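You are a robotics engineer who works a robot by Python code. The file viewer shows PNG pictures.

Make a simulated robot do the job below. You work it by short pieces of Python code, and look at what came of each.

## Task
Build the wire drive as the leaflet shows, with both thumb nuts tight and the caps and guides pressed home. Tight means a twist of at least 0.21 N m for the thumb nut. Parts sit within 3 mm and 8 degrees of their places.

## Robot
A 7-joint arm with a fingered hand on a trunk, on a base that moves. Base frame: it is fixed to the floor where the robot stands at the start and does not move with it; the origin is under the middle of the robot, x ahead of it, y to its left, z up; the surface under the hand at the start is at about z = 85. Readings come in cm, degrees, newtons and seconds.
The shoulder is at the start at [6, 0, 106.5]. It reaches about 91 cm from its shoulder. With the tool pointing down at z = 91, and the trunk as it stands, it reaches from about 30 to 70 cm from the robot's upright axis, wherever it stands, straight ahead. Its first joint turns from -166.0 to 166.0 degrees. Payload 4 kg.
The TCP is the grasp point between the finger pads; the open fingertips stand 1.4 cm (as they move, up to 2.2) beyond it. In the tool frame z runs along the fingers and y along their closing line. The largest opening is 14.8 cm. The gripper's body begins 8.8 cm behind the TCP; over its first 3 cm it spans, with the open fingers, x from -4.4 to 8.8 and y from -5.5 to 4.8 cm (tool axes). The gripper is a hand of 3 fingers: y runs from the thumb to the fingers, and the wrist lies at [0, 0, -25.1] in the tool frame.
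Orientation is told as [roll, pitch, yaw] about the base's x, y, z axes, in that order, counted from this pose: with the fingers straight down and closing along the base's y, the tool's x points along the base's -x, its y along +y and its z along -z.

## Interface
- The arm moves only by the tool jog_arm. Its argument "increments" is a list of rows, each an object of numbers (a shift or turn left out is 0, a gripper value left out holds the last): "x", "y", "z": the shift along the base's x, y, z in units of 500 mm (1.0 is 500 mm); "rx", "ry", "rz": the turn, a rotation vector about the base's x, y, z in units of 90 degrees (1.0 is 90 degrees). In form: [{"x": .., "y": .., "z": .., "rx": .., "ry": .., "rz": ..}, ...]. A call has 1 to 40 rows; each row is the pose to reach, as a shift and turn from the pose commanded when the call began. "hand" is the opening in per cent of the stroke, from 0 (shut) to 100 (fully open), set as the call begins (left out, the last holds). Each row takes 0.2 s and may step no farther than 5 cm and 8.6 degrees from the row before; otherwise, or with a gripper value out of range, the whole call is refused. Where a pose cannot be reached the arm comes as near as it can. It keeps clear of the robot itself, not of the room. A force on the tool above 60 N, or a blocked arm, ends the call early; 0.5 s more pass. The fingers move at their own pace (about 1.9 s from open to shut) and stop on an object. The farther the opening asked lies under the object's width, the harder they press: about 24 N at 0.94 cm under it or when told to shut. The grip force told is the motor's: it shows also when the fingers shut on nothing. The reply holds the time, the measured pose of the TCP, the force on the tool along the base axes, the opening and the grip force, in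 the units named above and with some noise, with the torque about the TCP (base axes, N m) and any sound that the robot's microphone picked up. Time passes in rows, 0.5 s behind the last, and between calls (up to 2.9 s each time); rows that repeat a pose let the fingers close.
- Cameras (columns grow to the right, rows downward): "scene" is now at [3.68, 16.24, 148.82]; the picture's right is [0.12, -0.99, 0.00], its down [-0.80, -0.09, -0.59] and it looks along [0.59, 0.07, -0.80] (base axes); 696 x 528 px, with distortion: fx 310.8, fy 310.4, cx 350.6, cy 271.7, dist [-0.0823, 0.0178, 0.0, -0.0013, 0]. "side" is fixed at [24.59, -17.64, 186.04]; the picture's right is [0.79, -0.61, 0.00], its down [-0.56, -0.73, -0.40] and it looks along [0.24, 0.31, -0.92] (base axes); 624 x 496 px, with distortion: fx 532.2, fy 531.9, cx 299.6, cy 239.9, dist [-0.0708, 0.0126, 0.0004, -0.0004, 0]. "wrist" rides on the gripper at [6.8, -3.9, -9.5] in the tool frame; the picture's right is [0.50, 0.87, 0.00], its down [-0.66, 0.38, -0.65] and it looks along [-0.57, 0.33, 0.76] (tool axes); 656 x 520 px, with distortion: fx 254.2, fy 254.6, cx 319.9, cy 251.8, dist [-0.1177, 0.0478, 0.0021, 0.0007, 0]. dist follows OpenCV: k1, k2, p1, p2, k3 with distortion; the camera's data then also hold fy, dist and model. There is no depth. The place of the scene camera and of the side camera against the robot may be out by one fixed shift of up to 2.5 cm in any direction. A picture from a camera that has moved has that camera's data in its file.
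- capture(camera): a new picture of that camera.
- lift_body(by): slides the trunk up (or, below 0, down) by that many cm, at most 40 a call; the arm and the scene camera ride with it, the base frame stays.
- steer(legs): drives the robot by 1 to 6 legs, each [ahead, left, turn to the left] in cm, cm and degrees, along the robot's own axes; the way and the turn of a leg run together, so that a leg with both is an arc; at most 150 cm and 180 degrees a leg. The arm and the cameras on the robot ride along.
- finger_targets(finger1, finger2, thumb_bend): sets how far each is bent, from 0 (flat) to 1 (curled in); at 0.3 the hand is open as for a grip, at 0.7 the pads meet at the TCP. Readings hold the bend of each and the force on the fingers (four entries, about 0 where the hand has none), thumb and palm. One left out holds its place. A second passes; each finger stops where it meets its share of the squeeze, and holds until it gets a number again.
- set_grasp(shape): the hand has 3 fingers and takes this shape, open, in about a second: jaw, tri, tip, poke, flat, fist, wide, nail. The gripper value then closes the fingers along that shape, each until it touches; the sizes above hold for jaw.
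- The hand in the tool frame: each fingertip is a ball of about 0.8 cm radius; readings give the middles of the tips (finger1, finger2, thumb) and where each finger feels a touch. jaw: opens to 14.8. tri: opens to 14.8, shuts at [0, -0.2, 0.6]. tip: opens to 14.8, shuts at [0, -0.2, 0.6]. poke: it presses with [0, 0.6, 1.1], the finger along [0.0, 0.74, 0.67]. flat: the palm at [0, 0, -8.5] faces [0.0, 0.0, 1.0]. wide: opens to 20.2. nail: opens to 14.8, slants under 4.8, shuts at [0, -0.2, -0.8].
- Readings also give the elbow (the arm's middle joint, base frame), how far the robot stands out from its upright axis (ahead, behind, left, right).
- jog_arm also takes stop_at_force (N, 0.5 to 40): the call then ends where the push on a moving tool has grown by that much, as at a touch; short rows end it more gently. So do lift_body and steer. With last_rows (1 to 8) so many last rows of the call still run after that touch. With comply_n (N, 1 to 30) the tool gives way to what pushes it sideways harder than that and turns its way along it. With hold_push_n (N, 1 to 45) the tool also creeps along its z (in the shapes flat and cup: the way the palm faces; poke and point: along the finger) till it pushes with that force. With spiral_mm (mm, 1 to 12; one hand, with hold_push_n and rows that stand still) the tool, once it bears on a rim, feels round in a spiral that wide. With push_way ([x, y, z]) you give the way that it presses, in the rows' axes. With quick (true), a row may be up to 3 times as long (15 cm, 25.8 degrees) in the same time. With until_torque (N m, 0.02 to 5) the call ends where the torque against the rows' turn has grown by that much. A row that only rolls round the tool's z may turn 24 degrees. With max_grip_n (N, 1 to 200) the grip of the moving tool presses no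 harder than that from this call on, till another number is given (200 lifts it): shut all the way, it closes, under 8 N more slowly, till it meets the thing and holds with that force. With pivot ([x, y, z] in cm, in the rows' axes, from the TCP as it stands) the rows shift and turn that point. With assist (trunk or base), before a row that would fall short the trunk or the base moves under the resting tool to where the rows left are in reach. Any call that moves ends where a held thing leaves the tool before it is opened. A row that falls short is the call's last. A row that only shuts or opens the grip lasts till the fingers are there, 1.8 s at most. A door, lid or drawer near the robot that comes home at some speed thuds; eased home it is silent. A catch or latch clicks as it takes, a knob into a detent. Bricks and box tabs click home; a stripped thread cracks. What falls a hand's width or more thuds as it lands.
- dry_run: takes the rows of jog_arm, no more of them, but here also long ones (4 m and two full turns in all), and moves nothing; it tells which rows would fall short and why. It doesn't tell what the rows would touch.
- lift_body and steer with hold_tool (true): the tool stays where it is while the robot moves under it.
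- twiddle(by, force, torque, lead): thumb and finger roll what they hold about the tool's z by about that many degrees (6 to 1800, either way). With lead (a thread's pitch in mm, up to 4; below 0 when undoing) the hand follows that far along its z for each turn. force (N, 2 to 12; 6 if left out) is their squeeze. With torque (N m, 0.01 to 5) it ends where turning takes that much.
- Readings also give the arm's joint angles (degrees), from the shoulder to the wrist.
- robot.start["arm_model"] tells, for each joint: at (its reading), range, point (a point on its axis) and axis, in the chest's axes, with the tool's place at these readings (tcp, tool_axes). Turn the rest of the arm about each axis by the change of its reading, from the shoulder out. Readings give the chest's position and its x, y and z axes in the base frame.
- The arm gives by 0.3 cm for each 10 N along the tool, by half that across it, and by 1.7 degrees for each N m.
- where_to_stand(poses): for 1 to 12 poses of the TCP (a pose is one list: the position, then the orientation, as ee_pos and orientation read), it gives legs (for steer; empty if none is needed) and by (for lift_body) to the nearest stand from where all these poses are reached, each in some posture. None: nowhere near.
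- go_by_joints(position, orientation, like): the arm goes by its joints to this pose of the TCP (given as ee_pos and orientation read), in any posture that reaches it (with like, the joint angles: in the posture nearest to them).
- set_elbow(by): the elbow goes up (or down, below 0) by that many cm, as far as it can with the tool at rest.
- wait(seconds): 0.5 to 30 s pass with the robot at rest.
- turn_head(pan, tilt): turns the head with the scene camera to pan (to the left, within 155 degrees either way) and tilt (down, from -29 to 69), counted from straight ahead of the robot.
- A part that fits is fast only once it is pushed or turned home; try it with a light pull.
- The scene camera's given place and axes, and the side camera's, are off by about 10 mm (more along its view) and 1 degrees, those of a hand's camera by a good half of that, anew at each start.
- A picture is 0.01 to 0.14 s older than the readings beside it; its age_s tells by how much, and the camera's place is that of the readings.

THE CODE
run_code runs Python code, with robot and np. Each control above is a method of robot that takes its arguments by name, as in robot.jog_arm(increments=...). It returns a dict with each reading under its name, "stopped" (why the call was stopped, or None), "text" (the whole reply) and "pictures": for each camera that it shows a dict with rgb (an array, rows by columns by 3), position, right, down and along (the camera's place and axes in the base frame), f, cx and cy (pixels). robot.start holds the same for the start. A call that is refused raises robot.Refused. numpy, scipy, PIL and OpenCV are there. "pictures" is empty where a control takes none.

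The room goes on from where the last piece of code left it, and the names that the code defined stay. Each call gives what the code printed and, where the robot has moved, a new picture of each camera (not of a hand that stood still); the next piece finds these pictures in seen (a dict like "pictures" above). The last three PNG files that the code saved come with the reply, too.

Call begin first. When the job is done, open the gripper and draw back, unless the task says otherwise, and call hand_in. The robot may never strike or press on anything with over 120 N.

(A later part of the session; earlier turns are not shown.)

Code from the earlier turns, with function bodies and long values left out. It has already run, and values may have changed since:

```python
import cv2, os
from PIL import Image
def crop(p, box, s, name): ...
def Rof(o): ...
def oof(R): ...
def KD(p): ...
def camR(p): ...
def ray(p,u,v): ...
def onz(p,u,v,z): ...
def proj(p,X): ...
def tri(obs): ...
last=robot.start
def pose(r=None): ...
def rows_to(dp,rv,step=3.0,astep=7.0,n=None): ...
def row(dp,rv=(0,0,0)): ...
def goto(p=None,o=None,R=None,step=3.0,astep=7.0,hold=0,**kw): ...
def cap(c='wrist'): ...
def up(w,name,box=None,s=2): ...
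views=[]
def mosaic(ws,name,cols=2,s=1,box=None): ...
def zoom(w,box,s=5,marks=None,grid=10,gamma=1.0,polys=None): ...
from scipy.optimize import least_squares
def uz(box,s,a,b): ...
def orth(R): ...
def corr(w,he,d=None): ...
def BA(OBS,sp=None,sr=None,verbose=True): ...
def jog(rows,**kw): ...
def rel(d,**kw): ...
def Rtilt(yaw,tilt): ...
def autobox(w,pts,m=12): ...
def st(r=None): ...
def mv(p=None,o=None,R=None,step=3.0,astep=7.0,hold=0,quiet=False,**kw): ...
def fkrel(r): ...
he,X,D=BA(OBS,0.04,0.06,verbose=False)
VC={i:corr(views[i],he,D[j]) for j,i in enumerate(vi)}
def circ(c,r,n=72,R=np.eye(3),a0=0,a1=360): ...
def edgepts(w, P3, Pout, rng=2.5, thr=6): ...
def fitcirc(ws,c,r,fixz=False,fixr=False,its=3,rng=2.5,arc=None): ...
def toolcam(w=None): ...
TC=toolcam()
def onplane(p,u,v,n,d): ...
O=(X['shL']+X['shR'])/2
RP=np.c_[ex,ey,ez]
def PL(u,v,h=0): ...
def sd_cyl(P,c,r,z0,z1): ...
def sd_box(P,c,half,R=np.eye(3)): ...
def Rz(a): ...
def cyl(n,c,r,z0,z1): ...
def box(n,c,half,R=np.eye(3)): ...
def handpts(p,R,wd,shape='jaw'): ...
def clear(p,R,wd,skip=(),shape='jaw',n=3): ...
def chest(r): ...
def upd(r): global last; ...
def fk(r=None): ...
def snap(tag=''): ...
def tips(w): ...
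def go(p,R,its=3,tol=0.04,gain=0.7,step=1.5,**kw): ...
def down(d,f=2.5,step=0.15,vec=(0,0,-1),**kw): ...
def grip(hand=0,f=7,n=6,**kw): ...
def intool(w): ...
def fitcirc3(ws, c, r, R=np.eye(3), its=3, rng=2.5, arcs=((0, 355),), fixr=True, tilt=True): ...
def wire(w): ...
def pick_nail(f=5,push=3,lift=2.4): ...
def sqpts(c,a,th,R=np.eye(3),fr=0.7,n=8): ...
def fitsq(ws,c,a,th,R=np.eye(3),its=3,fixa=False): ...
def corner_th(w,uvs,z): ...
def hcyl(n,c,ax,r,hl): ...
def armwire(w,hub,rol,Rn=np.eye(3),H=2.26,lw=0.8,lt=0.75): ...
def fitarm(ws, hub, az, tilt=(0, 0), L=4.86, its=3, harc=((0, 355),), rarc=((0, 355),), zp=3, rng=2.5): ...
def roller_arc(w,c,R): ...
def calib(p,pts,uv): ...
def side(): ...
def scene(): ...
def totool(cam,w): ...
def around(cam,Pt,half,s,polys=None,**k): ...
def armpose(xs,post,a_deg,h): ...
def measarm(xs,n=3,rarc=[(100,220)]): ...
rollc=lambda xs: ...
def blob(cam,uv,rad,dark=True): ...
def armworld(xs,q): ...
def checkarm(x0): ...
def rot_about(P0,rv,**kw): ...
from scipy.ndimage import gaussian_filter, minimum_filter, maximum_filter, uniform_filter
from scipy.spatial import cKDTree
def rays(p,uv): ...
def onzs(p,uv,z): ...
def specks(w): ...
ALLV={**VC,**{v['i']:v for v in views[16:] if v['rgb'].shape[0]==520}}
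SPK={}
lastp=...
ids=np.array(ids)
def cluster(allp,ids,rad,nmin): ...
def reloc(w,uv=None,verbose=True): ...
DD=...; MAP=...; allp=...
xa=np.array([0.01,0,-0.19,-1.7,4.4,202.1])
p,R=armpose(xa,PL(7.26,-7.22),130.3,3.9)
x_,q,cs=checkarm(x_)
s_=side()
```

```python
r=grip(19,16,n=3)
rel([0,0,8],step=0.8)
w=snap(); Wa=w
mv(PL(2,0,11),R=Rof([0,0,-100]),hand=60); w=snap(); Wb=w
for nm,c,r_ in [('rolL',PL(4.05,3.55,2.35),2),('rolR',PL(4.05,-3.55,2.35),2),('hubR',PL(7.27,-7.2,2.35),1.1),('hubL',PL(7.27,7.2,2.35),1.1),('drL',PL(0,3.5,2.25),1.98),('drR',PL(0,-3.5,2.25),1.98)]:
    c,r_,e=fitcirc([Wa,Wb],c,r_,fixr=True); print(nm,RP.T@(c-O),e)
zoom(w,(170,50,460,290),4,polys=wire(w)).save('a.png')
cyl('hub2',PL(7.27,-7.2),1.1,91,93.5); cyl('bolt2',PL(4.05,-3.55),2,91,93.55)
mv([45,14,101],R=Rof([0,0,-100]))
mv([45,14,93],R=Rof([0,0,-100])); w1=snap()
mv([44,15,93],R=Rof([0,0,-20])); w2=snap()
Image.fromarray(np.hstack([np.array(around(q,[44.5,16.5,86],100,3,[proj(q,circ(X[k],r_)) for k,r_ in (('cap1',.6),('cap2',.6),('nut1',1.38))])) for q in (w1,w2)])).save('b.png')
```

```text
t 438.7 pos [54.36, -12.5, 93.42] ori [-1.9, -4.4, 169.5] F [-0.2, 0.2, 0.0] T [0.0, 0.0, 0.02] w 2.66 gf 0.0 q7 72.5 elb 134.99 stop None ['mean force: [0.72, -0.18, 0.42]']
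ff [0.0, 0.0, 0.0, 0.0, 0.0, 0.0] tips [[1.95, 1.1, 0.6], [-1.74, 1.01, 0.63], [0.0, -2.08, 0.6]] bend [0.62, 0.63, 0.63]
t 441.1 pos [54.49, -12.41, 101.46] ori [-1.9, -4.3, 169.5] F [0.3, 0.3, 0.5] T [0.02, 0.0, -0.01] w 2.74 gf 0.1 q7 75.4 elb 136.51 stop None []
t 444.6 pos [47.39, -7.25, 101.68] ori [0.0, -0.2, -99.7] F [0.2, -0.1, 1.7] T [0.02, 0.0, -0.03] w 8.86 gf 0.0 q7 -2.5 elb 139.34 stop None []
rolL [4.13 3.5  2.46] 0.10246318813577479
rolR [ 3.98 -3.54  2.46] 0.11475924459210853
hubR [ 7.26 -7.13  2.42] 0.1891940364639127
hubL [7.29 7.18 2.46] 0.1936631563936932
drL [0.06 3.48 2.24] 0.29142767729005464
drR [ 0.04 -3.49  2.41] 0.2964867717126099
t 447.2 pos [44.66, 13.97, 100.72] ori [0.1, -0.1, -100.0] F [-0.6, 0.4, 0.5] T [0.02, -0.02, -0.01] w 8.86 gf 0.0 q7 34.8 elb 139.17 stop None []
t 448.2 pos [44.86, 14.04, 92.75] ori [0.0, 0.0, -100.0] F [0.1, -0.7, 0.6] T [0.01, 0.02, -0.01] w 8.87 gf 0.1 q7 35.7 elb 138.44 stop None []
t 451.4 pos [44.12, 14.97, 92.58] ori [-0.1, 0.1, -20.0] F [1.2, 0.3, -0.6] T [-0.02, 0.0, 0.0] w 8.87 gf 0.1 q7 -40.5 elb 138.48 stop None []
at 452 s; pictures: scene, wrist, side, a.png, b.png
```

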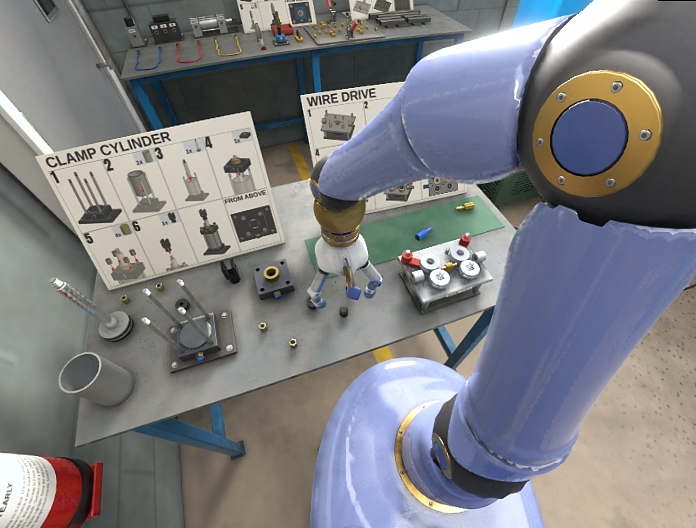

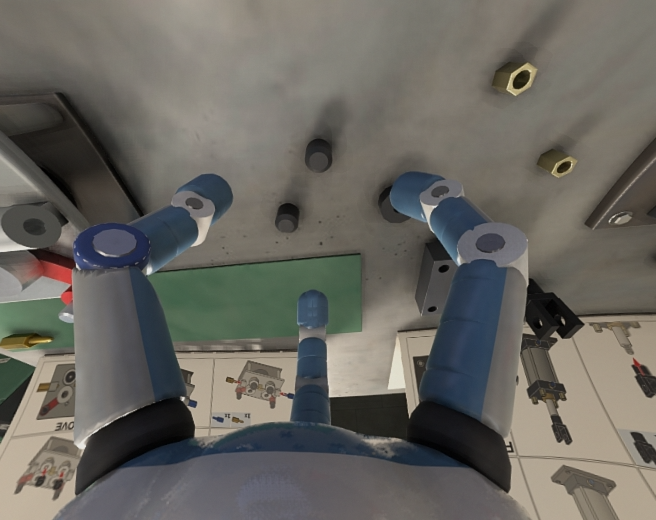

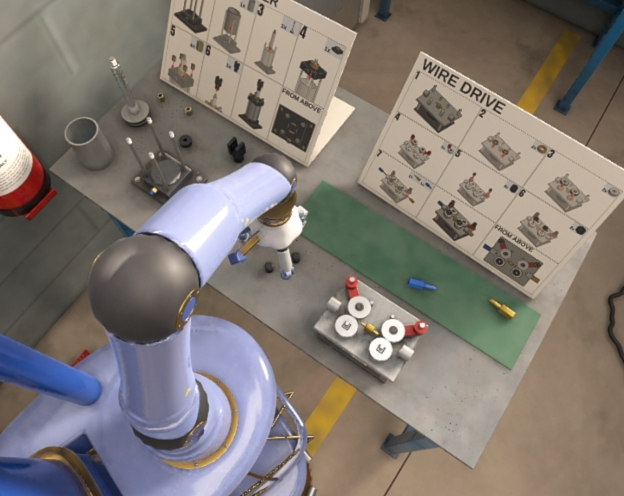

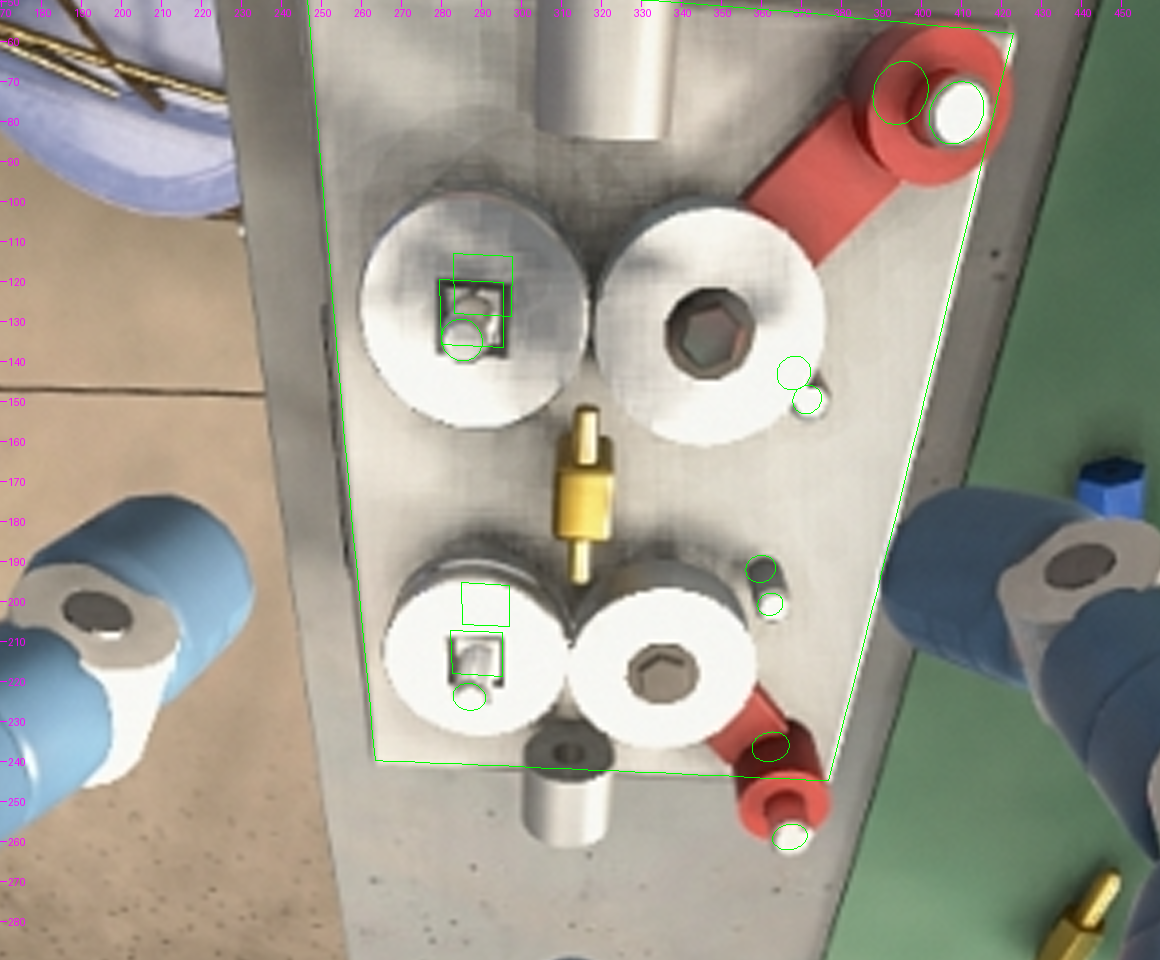

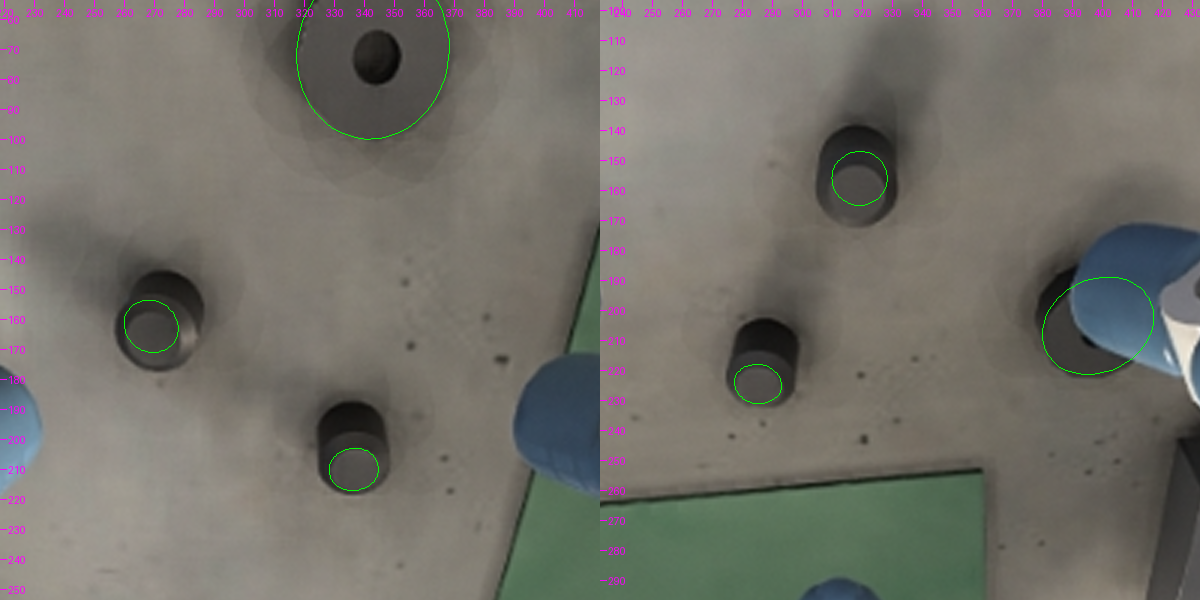

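```python
def fitcap(ws,c,r=0.9,z0=85.1,z1=86.6,fixr=False):
    # silhouette of an upright cylinder: near bottom arc and the two side lines
    x=np.array([c[0],c[1],r])
    def cv_(w,x,s=1):
        cc=np.array([x[0],x[1],z0]); a=np.degrees(np.arctan2(*(w['position']-cc)[[1,0]])); out=[circ(cc,x[2]*s,a0=a-70,a1=a+70,n=14)]
        da=np.degrees(np.arccos(min(1,x[2]/np.linalg.norm((w['position']-cc)[:2]))))
        for sg in (1,-1):
            e=cc+x[2]*s*np.array([np.cos(np.radians(a+sg*da)),np.sin(np.radians(a+sg*da)),0]); out.append(np.linspace(e+[0,0,.15],e+[0,0,z1-z0-.1],8))
        return out
    for it in range(3):
        E=[(w,k,*edgepts(w,cv_(w,x)[k],cv_(w,x,1.2)[k],3 if it==0 else 1.5)) for w in ws for k in range(3)]
        s=least_squares(lambda y:np.concatenate([((proj(w,cv_(w,y)[k])-p)*n).sum(1)[ok] for w,k,p,n,ok,g in E]+[[(y[2]-r)*(100 if fixr else .01)]]),x,loss='cauchy',f_scale=.3); x=s.x
    return x,float(np.median(np.abs(s.fun)))
for k in ('cap1','cap2'):
    x,e=fitcap([w1,w2],X[k]); print(k,x,e,[fitcap([q],x)[0] for q in (w1,w2)],fitcirc([w1,w2],[x[0],x[1],86.87],.57)); X[k]=np.array([x[0],x[1],86.87]); cyl(k,X[k],.9,85.1,86.9)
print([(y,*clear([*X['cap1'][:2],86.7],Rof([0,0,y]),3.0,['cap1'],n=1)[0]) for y in range(-130,10,15)])
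print([(y,*clear(PL(7.27,7.2,3.95),Rof([0,0,y]),2.8,['postL'],n=1)[0]) for y in range(-130,10,15)])
print([(y,*clear(PL(7.27,-7.2,3.95),Rof([0,0,y]),2.8,['postR'],n=1)[0]) for y in range(-130,10,15)])
```

```text
cap1 [47.01 13.36  0.9 ] 0.13154265229276774 [array([47.  , 13.39,  0.89]), array([46.97, 13.35,  0.88])] (array([47.04, 13.33, 87.  ]), np.float64(0.6405240699563912), 0.22522430046511632)
cap2 [41.66 14.94  0.9 ] 0.1848047718230389 [array([41.66, 15.  ,  0.87]), array([41.65, 14.94,  0.89])] (array([41.66, 14.94, 86.95]), np.float64(0.5972601597612862), 0.09276965048092083)
[(-130, 0.9, 'cap2'), (-115, 0.32, 'cap2'), (-100, 0.28, 'cap2'), (-85, 0.8, 'cap2'), (-70, 1.67, 'cap2'), (-55, 2.59, 'cap2'), (-40, 2.43, 'nut1'), (-25, 1.79, 'cap2'), (-10, 0.9, 'cap2'), (5, 0.32, 'cap2')]
[(-130, 0.42, 'bolt1'), (-115, 0.67, 'bolt1'), (-100, 0.67, 'hub1'), (-85, 0.67, 'hub1'), (-70, 0.67, 'hub1'), (-55, 0.67, 'hub1'), (-40, 0.42, 'bolt1'), (-25, 0.34, 'bolt1'), (-10, 0.42, 'bolt1'), (5, 0.67, 'bolt1')]
[(-130, 0.36, 'bolt2'), (-115, 0.35, 'bolt2'), (-100, 0.52, 'bolt2'), (-85, 0.67, 'hub2'), (-70, 0.67, 'hub2'), (-55, 0.67, 'hub2'), (-40, 0.67, 'hub2'), (-25, 0.54, 'bolt2'), (-10, 0.36, 'bolt2'), (5, 0.35, 'bolt2')]
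at 452 s; pictures: none, as the robot has not moved
```

```python
Rg=Rof([0,0,-60])
mv([*X['cap1'][:2],93],R=Rg,hand=20,hold=3)
go([*X['cap1'][:2],89.2],Rg,step=0.8,its=1)
w=snap(); x,e=fitcap([w],X['cap1'],fixr=True); print(x,e)
assert np.linalg.norm(x[:2]-X['cap1'][:2])<0.2 and e>0.01
r=down(2.42,f=3,step=0.2)
r=grip(0,10,n=8); zg=fk()[0][2]
rel([0,0,2.4],step=0.5)
w=snap(); st(); print(last['fingertips'],zg)
zpr=10
x,e,n_=fitcirc3([intool(w)],[0,0,zg-86.95],[0.6],arcs=[[(0,355)]],tilt=False); print(x,e,n_)
zoom(w,(260,195,360,285),9,gamma=0.6,polys=[proj(TC,circ(x[:3],.6)),proj(TC,circ(x[:3]+[0,0,.3],.9)),proj(TC,circ(x[:3]+[0,0,1.85],.9))]).save('a.png')
```

```text
t 453.9 pos [46.85, 13.38, 92.69] ori [0.1, 0.1, -59.9] F [0.0, 0.9, -0.7] T [0.02, 0.02, 0.03] w 2.98 gf 0.1 q7 -6.0 elb 137.8 stop None ['mean force: [0.05, 0.09, 0.04]']
go: 1 at [47.02 13.3  89.12] err [ 0.02 -0.06 -0.08] ori [  0.13   0.08 -59.87] F [-0.1, 0.48, -0.3] w 2.98 q7 -4.9 None
[47.   13.33  0.87] 0.0878273293594475
down: None | at [46.99 13.36 86.63] ori [  0.08   0.15 -59.9 ] F [-0.36, 0.15, -0.32] T [0.02, 0.0, -0.02] ff [0.1, 0.0, 0.0, 0.1, 0.0, 0.0] w 2.98
t 460.4 pos [46.96, 13.39, 86.62] ori [0.1, 0.1, -59.9] F [-0.2, 0.4, 0.2] T [0.02, 0.03, 0.03] w 2.98 gf 0.0 q7 -4.0 elb 136.56 stop None []
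t 463.4 pos [46.97, 13.4, 86.6] ori [0.1, 0.1, -59.9] F [0.0, -0.2, -0.7] T [-0.01, -0.02, 0.01] w 1.58 gf 9.9 q7 -4.0 elb 136.56 stop None ['mean force: [-0.07, 0.16, 0.15]', 'touch: [[0.81, 0.3, 0.42], [-0.56, 0.45, 0.52], [-0.03, -1.0, 0.51]]']
ff [8.6, 8.2, 0.0, 0.1, 8.2, 0.0] tips [[1.33, 0.72, 0.52], [-1.08, 0.72, 0.55], [0.03, -1.45, 0.51]] bend [0.67, 0.67, 0.65]
t 464.8 pos [46.97, 13.53, 88.99] ori [0.1, 0.1, -59.9] F [0.3, 0.6, -0.1] T [0.01, 0.01, 0.0] w 1.58 gf 9.9 q7 -4.6 elb 137.02 stop None ['touch: [[0.86, 0.41, 0.46], [-0.67, 0.37, 0.47], [-0.01, -1.01, 0.51]]']
t 465.3 pos [46.98, 13.52, 88.98] ori [0.1, 0.1, -59.9] F [-0.5, -0.4, 0.0] T [0.0, -0.02, 0.0] w 1.58 gf 9.6 q7 -4.6 elb 137.14 stop None ['mean force: [-0.17, 0.41, 0.04]', 'touch: [[0.79, 0.45, 0.56], [-0.67, 0.4, 0.42], [0.01, -0.94, 0.57]]']
[[1.33, 0.72, 0.52], [-1.08, 0.72, 0.55], [0.03, -1.45, 0.51]] 86.63015088040609
[-0.04 -0.02 -0.34 -0.   -0.  ] 0.1197961858189969 62
at 465 s; pictures: scene, wrist, side, a.png
```

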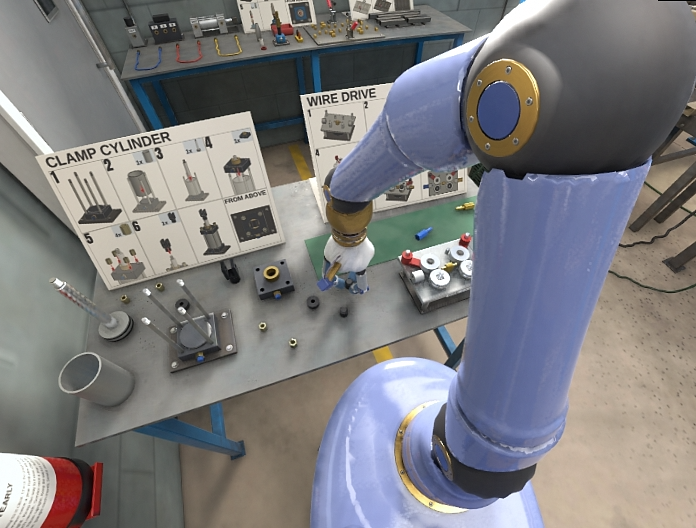

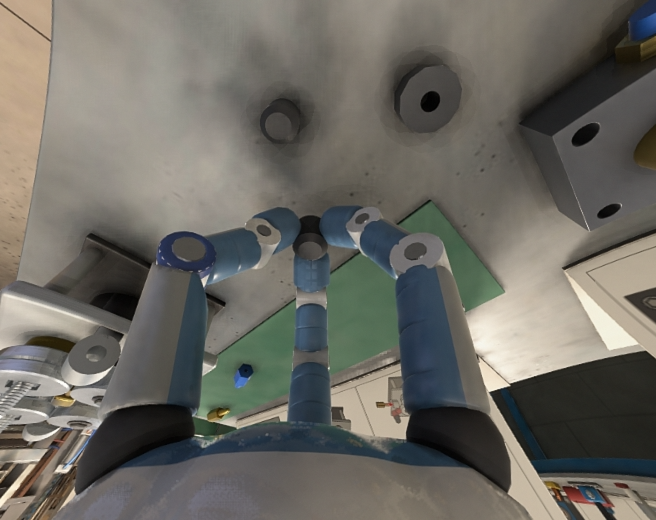

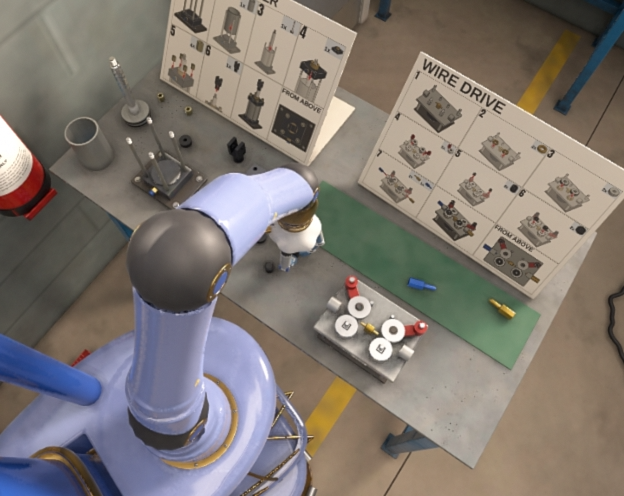

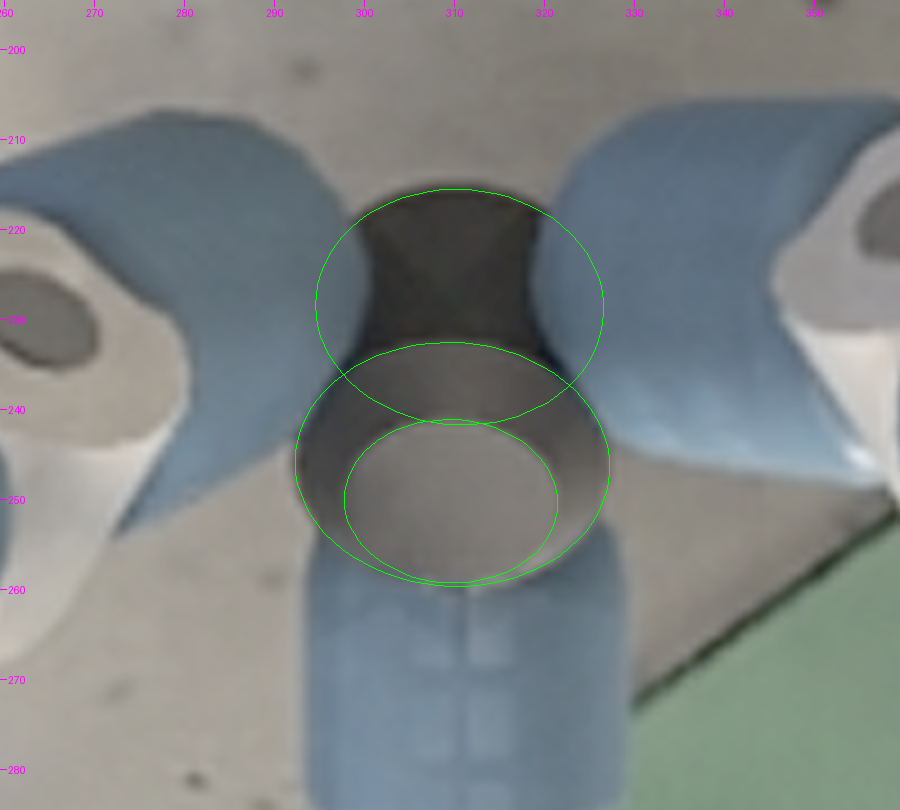

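```python
off=np.array([-0.01,-0.03,0]); Rp=Rof([0,0,-75])
rel([0,0,10],step=1.5)
tgt=PL(7.27,7.22)-Rp@off
mv([*tgt[:2],99],R=Rp,step=2)
go([*tgt[:2],96.5],Rp,step=0.6)
w=snap(); reloc(w)
x,e,n_=fitcirc3([intool(w)],[0,0,-0.34],[0.6],arcs=[[(0,355)]],tilt=False); print(x,e,n_)
zoom(w,(260,170,360,275),7,gamma=0.7,polys=wire(w)+[proj(w,circ(PL(7.27,7.2,2.4),1.1))]).save('a.png')
r=down(1.6,f=5,step=0.06)
w=snap()
x,e,n_=fitcirc3([intool(w)],[0,0,-0.34],[0.6],arcs=[[(0,355)]],tilt=False); print(x,e,n_)
zoom(w,(260,170,360,275),7,gamma=0.7,polys=wire(w)+[proj(w,circ(PL(7.27,7.2,2.4),1.1))]).save('b.png')
```

```text
t 467.1 pos [46.94, 13.53, 99.1] ori [0.1, 0.1, -59.9] F [0.4, -0.7, 0.1] T [0.0, -0.01, 0.03] w 1.58 gf 9.8 q7 -7.1 elb 138.9 stop None ['touch: [[0.84, 0.34, 0.52], [-0.73, 0.44, 0.5], [0.02, -1.08, 0.58]]']
t 469.0 pos [50.14, 1.18, 98.73] ori [0.1, 0.2, -74.9] F [0.7, -0.1, -0.4] T [-0.03, 0.0, 0.02] w 1.58 gf 9.8 q7 -13.5 elb 138.64 stop None ['touch: [[0.85, 0.45, 0.5], [-0.6, 0.37, 0.5], [0.01, -1.03, 0.51]]']
go: 3 at [50.2   1.24 96.48] err [-0.11  0.   -0.02] ori [ -0.09  -0.42 -75.28] F [0.0, -0.15, -0.11] w 1.58 q7 -12.1 None
reloc [-0.01 -0.01  0.04] plate uv [-0.01 -0.  ] n 13 sd [0.01 0.01 0.03]
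[ 0.04 -0.06 -0.47 -0.   -0.  ] 0.10729634675621234 69
down: stopped in row 13: the force on the tool changed by as much as was asked; the commanded pose now lies on the row's line, as far along as the tool got | at [50.13  1.24 95.93] ori [ -0.1   -0.4  -75.28] F [1.7, -0.31, 2.03] T [-0.04, -0.04, -0.01] ff [9.2, 9.5, 0.0, 0.1, 7.9, 0.1] w 1.59
t 477.8 pos [50.22, 1.29, 95.96] ori [0.0, -0.4, -75.3] F [1.5, 0.0, 2.8] T [0.02, -0.02, 0.0] w 1.61 gf 10.3 q7 -12.1 elb 138.55 stop stopped in row 13: the force on the tool changed by as much as was asked; the commanded pose now lies on the row's line, as far along as the tool got ['touch: [[0.82, 0.46, 0.44], [-0.67, 0.44, 0.55], [0.05, -0.95, 0.5]]', "stopped in row 13: the force on the tool changed by as much as was asked; the commanded pose now lies on the row's line, as far along as the tool got"]
[ 0.12 -0.12 -0.58 -0.   -0.  ] 0.11248905021622335 70
at 479 s; pictures: scene, wrist, side, a.png, b.png
```

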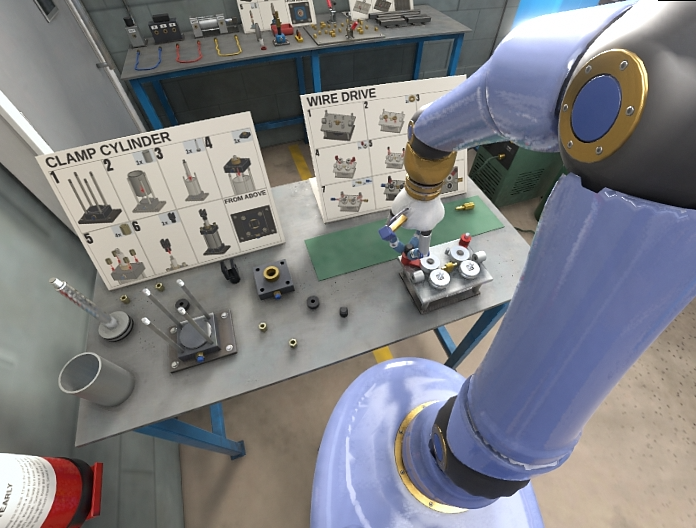

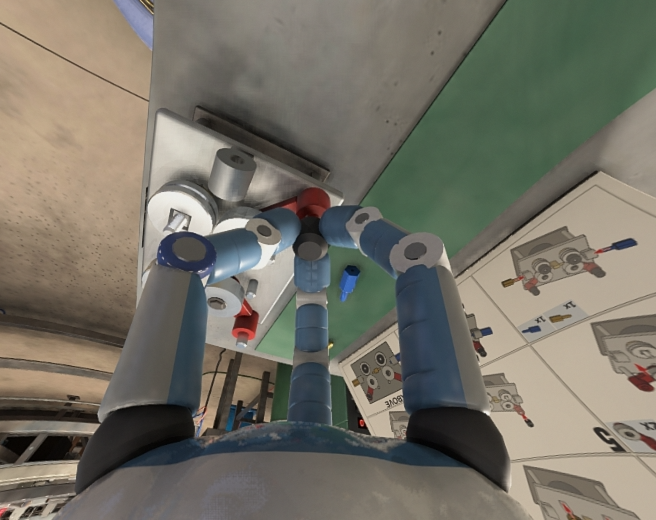

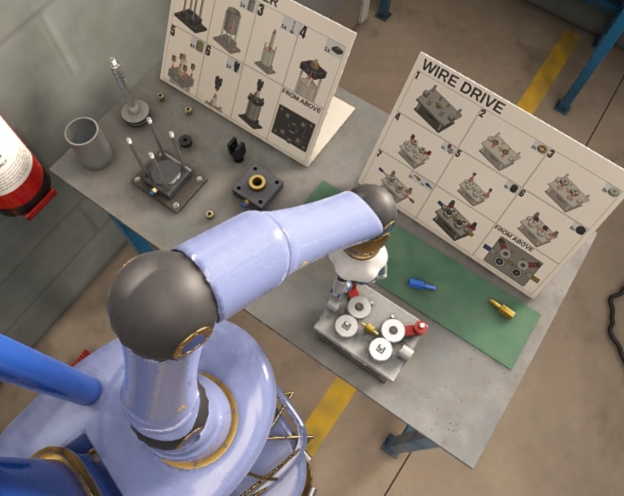

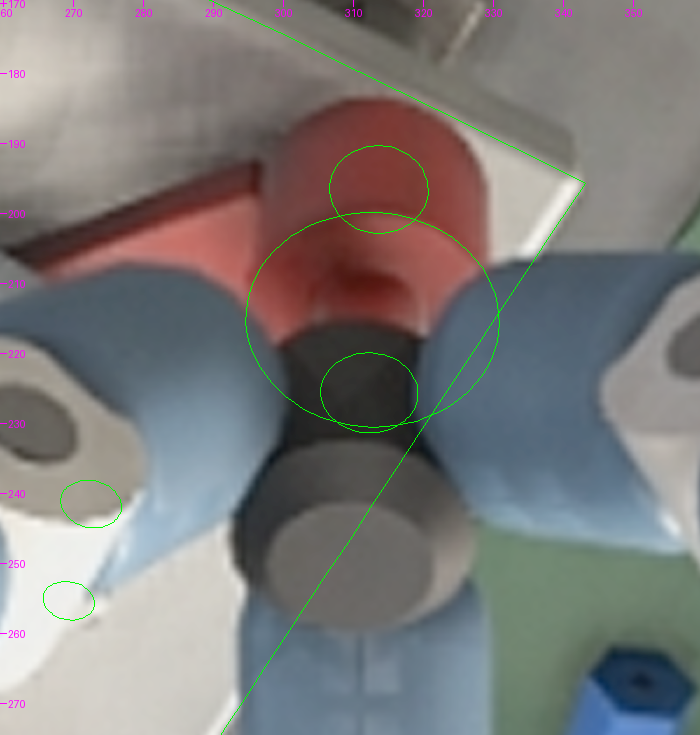

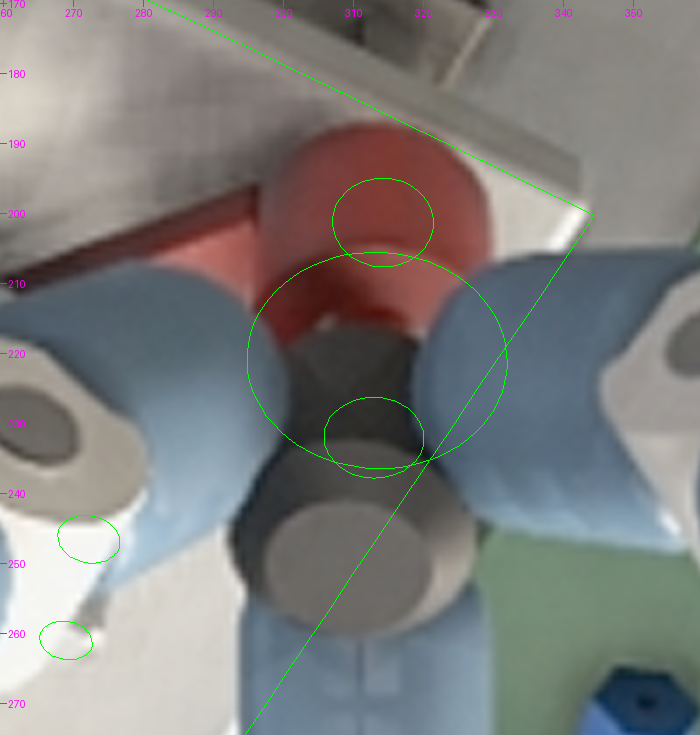

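```python
rel([0.12,-0.01,0],quiet=True,hold=2); upd(robot.wait(seconds=1)); print(fk()[0],last['mean force'])
r=down(1.2,f=8,step=0.06)
w=snap()
x,e,n_=fitcirc3([intool(w)],[0,0,-0.4],[0.6],arcs=[[(0,355)]],tilt=False); print(x,e,n_)
zoom(w,(260,170,360,275),7,gamma=0.7,polys=[proj(w,circ(PL(7.27,7.2,2.4),1.1))]).save('b.png')
```

```text
[50.28  1.24 95.95] [-0.07, -0.25, 0.72]
down: None | at [50.37  1.19 94.86] ori [ -0.08  -0.41 -75.26] F [0.3, 0.04, 2.64] T [0.0, -0.01, -0.01] ff [8.5, 8.0, 0.0, 0.0, 9.0, 0.0] w 1.59
t 484.8 pos [50.38, 1.12, 94.77] ori [-0.1, -0.4, -75.3] F [-0.6, -0.4, 3.1] T [0.01, 0.0, -0.01] w 1.59 gf 9.8 q7 -12.2 elb 138.45 stop None ['touch: [[0.83, 0.38, 0.52], [-0.68, 0.39, 0.48], [0.01, -0.91, 0.56]]']
[-0.06 -0.03 -0.42  0.   -0.  ] 0.10250675155307637 71
at 486 s; pictures: scene, wrist, side, b.png
```

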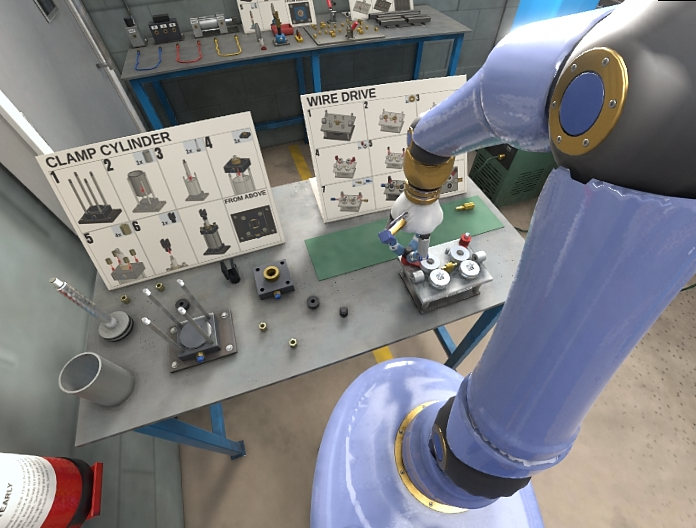

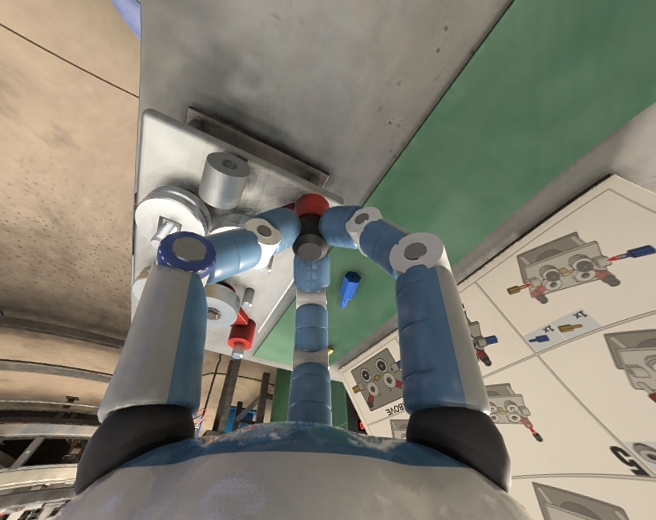

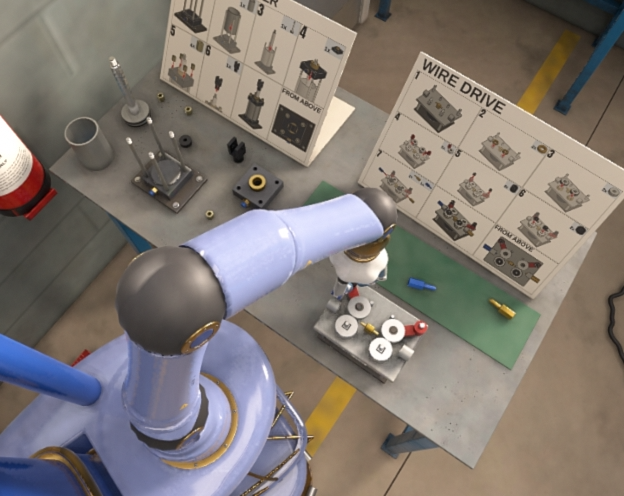

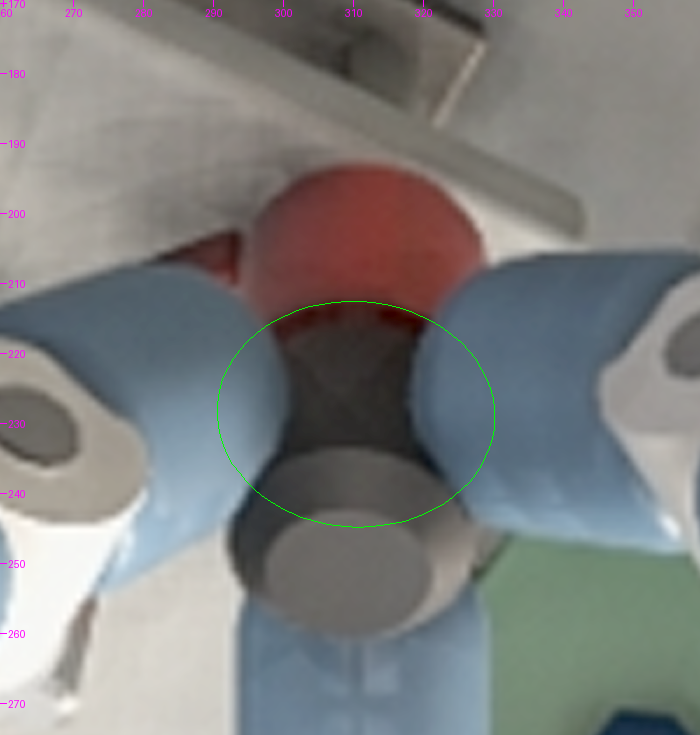

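```python
r=grip(18,10,n=3)
rel([0,0,3.2],step=0.6)
w=snap(); W_capL0=w
print(fitcirc([w],PL(7.27,7.2,4.2),0.6,fixr=True)[0])
r=grip(0,20,n=5)
def press(d,fmax,inc=0.15,vec=(0,0,-1)):
    vec=np.array(vec,float); tot=0; out=[]
    while tot<d:
        r=jog([row(vec*inc)]*3); tot+=inc; F=-np.array(r['mean force'])@vec; p=fk()[0]
        ex_=[l for l in r['text'].split('\n') if 'sound' in l or 'click' in l or 'heard' in l]
        print(round(tot,2),p,'F',r['mean force'],'tips z',[t[2] for t in r['fingertips']],ex_,r['stopped'] or '')
        if F>fmax or r['stopped']: break
r=down(1.6,f=3,step=0.1)
press(1.6,24,0.2)
w=snap(); print(last['text'])
zoom(w,(260,170,360,275),6,gamma=0.7).save('b.png')
```

```text
t 487.3 pos [50.3, 1.16, 94.71] ori [-0.1, -0.4, -75.3] F [-0.3, -0.3, 0.0] T [-0.04, 0.04, -0.02] w 2.8 gf 0.0 q7 -12.2 elb 138.2 stop None ['mean force: [-0.02, -0.09, 1.18]', 'heard: snap']
ff [0.0, 0.1, 0.0, 0.0, 0.0, 0.0] tips [[1.74, 0.95, 0.43], [-1.83, 0.95, 0.54], [0.03, -2.07, 0.44]] bend [0.63, 0.63, 0.62]
t 488.9 pos [50.33, 1.23, 97.99] ori [-0.1, -0.4, -75.3] F [0.1, 0.2, 0.4] T [-0.02, 0.04, 0.02] w 2.8 gf 0.1 q7 -12.2 elb 138.62 stop None []
[50.09  1.34 95.93]
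t 491.5 pos [50.34, 1.23, 97.99] ori [-0.1, -0.4, -75.3] F [0.0, -0.6, -0.2] T [-0.01, 0.0, 0.04] w 0.0 gf 20.1 q7 -12.2 elb 138.62 stop None ['mean force: [-0.11, -0.05, -0.15]']
ff [0.0, 0.1, 0.0, 0.1, 0.0, 0.1] tips [[0.46, 0.32, 0.58], [-0.44, 0.28, 0.8], [-0.01, -0.64, 0.65]] bend [0.71, 0.7, 0.7]
down: stopped in row 14: the force on the tool changed by as much as was asked; the commanded pose now lies on the row's line, as far along as the tool got | at [50.38  1.18 96.88] ori [ -0.09  -0.41 -75.29] F [-0.27, -0.4, 1.28] T [0.0, 0.0, -0.01] ff [0.0, 0.0, 0.1, 0.1, 0.0, 0.0] w 0.0
t 494.7 pos [50.39, 1.24, 96.89] ori [-0.1, -0.4, -75.3] F [-0.3, -1.0, 1.6] T [-0.02, 0.0, 0.0] w 0.0 gf 20.1 q7 -12.2 elb 138.65 stop stopped in row 14: the force on the tool changed by as much as was asked; the commanded pose now lies on the row's line, as far along as the tool got ["stopped in row 14: the force on the tool changed by as much as was asked; the commanded pose now lies on the row's line, as far along as the tool got"]
0.2 [50.38  1.18 96.89] F [-0.01, -0.73, 3.47] tips z [0.59, 0.55, 0.65] [] 
0.4 [50.46  1.19 96.84] F [0.32, -0.29, 8.72] tips z [0.59, 0.55, 0.65] [] 
0.6 [50.42  1.15 96.81] F [1.71, -0.93, 13.87] tips z [0.59, 0.55, 0.65] [] 
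0.8 [50.5   1.19 96.82] F [2.1, -0.71, 19.17] tips z [0.59, 0.55, 0.65] [] 
1.0 [50.48  1.19 96.78] F [1.65, -0.2, 23.65] tips z [0.59, 0.55, 0.58] [] 
1.2 [50.58  1.16 96.77] F [1.8, -0.58, 26.63] tips z [0.59, 0.62, 0.7] [] 
time: 501.1
ee_pos: [50.45, 1.15, 96.8]
orientation: [0.4, -0.7, -75.4]
ft_force: [2.2, -1.0, 26.4]
mean force: [1.63, -0.4, 26.16]
wrist_torque: [-0.07, -0.05, -0.01]
grip_width: 0.0
grip_force: 5.2
shape: jaw
bend: [0.71, 0.71, 0.7]
finger forces: [0.1, 35.1, 0.1, 0.0, 0.1, 0.0]
fingertips: [[0.5, 0.32, 0.59], [-0.49, 0.1, 0.62], [0.03, -0.79, 0.7]]
touch: [-, [-0.14, 0.08, 1.09], -]
joint angles: [-2.4, 8.1, -0.2, 119.1, -0.6, 52.3, -12.1]
elbow: [22.57, 0.19, 138.39]
trunk travel left (down, up): [-49.1, 9.9]
robot x, y, heading: [8.21, 0.12, -0.2]
stands out: [47.4, 32.3, 32.8, 26.1]
chest position: [7.88, 0.11, 105.58]
chest axes: [[1.0, 0.0, 0.0011], [0.0, 1.0, 0.0], [-0.0011, 0.0, 1.0]]
head pan, tilt: [-3.1, 54.9]
at 501 s; pictures: scene, wrist, side, b.png
```

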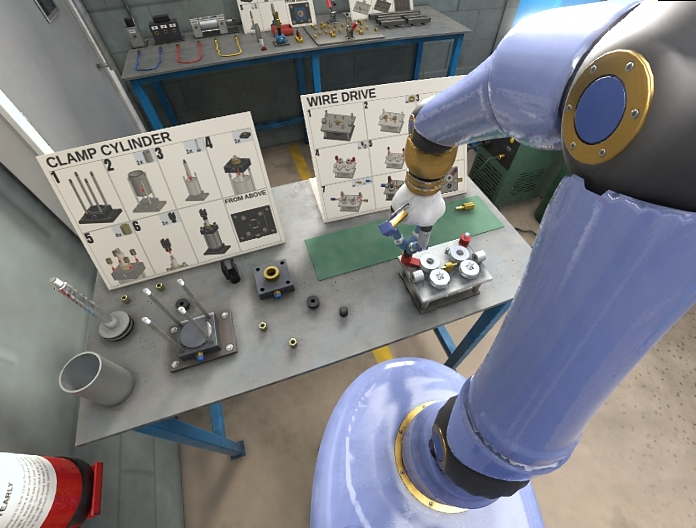

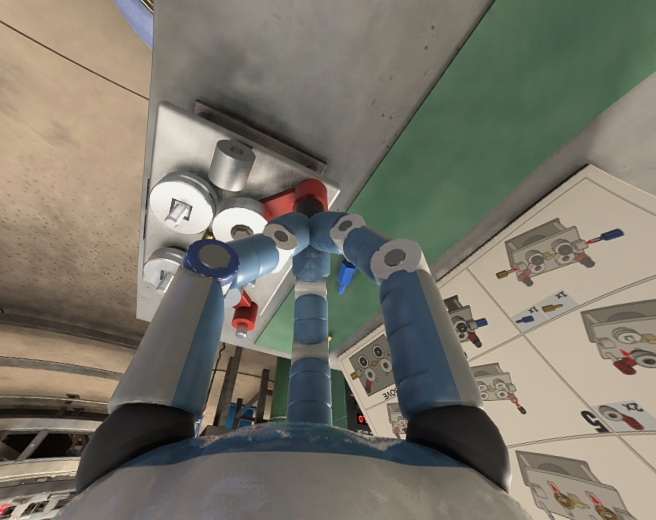

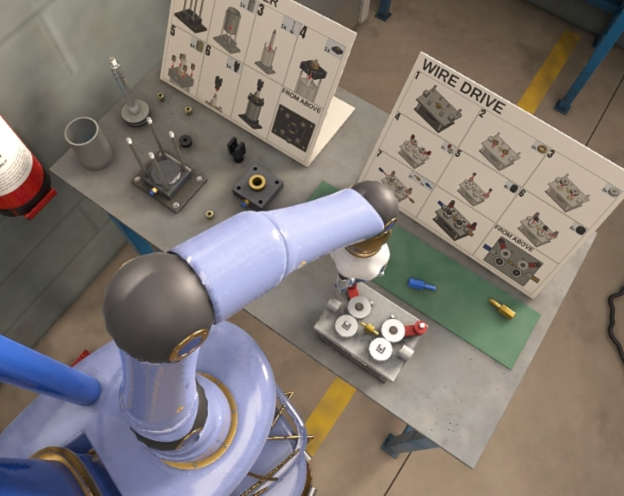

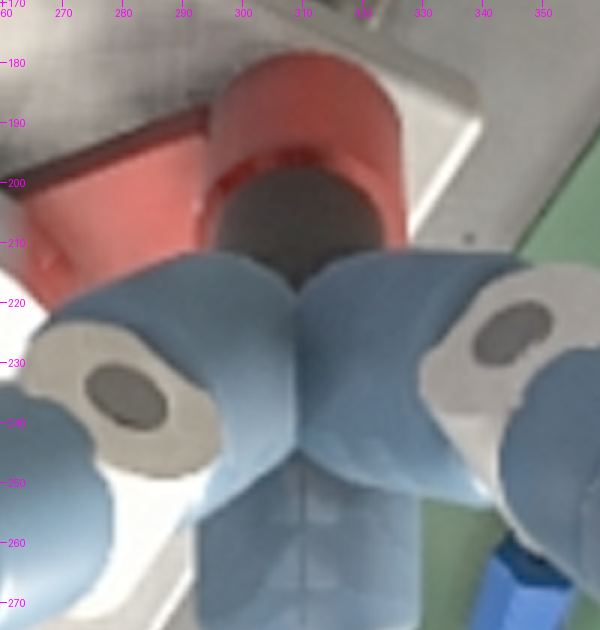

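```python
_upd=upd
def upd(r):
    for l in r['text'].split('\n'):
        if l.startswith('heard'): print('>>> t',r.get('time'),l)
    return _upd(r)
rel([0,0,2.5],step=0.5)
r=grip(18,8,n=3)
tgt=PL(7.27,7.22)
go([*tgt[:2],95.15],Rp,step=0.5,its=1)
r=grip(0,8,n=8)
for i in range(3):
    r=jog([row([0,0,0.08])]*4); print(fk()[0],r['mean force'])
    if r['mean force'][2]<-3: break
jog([row([0,0,-0.08*(i+1)])]*2)
r=grip(18,8,n=3)
rel([0,0,4],step=0.8)
w=snap(); zoom(w,(260,150,360,255),6,gamma=0.7,polys=[proj(w,circ(PL(7.27,7.2,4.2),.6))]).save('a.png')
cyl('cap1',PL(7.27,7.2),.9,91,95.35)
Rg=Rof([0,0,-60])
mv([*X['cap2'][:2],99],R=Rg,hand=20)
go([*X['cap2'][:2],89.2],Rg,step=1,its=1)
w=snap(); x,e=fitcap([w],X['cap2'],fixr=True); print(x,e)
zoom(w,(240,150,380,290),4,gamma=0.7).save('b.png')
```

```text
t 502.6 pos [50.39, 1.33, 98.32] ori [-0.2, -0.4, -75.3] F [0.6, -0.4, -0.5] T [0.01, -0.01, 0.01] w 0.0 gf 16.9 q7 -12.2 elb 138.56 stop None []
t 503.9 pos [50.38, 1.33, 98.28] ori [-0.2, -0.4, -75.3] F [-0.1, 0.6, -0.4] T [0.0, -0.01, 0.02] w 2.81 gf 0.2 q7 -12.2 elb 138.56 stop None ['mean force: [-0.17, -0.15, -0.03]']
ff [0.1, 0.1, 0.0, 0.0, 0.0, 0.0] tips [[1.8, 1.09, 0.62], [-1.82, 1.13, 0.63], [-0.03, -2.18, 0.48]] bend [0.63, 0.63, 0.62]
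go: 1 at [50.26  1.16 95.  ] err [-0.02 -0.06 -0.15] ori [  0.02   0.12 -75.32] F [0.09, -0.3, -0.08] w 2.81 q7 -13.0 None
t 510.2 pos [50.29, 1.3, 95.05] ori [0.0, 0.1, -75.3] F [0.6, 1.6, -0.1] T [0.01, 0.01, 0.0] w 1.44 gf 5.5 q7 -13.0 elb 138.18 stop None ['mean force: [0.84, 0.7, -0.08]', 'touch: [[0.79, 0.39, 0.63], [-0.67, 0.41, 0.46], [0.02, -0.96, 0.47]]']
ff [5.9, 5.2, 0.0, 0.0, 4.1, 0.0] tips [[1.31, 0.73, 0.62], [-1.15, 0.63, 0.62], [-0.05, -1.47, 0.44]] bend [0.66, 0.67, 0.66]
[50.26  1.16 95.  ] [1.59, 1.0, 0.11]
[50.2   1.16 95.  ] [1.83, 0.75, -3.16]
t 514.2 pos [50.26, 1.33, 95.08] ori [0.0, 0.1, -75.3] F [0.4, -0.2, -0.4] T [0.0, -0.01, 0.02] w 2.65 gf 0.0 q7 -12.9 elb 138.18 stop None ['mean force: [0.4, -0.03, 0.18]']
ff [0.0, 0.1, 0.0, 0.0, 0.0, 0.0] tips [[1.79, 1.1, 0.54], [-1.82, 1.08, 0.54], [-0.03, -2.09, 0.53]] bend [0.63, 0.63, 0.62]
t 515.5 pos [50.18, 1.13, 98.93] ori [0.1, 0.1, -75.3] F [-1.2, -0.1, 0.2] T [-0.01, 0.01, 0.02] w 2.66 gf 0.1 q7 -13.0 elb 138.7 stop None []
t 517.7 pos [41.64, 14.8, 98.73] ori [0.0, -0.1, -59.9] F [0.5, -0.2, 1.5] T [-0.01, -0.03, 0.02] w 2.98 gf 0.1 q7 -2.0 elb 139.32 stop None []
go: 1 at [41.63 14.84 89.08] err [-0.03 -0.11 -0.12] ori [  0.     0.03 -59.99] F [-0.17, -0.01, 0.06] w 2.98 q7 1.9 None
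[41.6  14.92  0.88] 0.10457970812976414
at 522 s; pictures: scene, wrist, side, a.png, b.png
```

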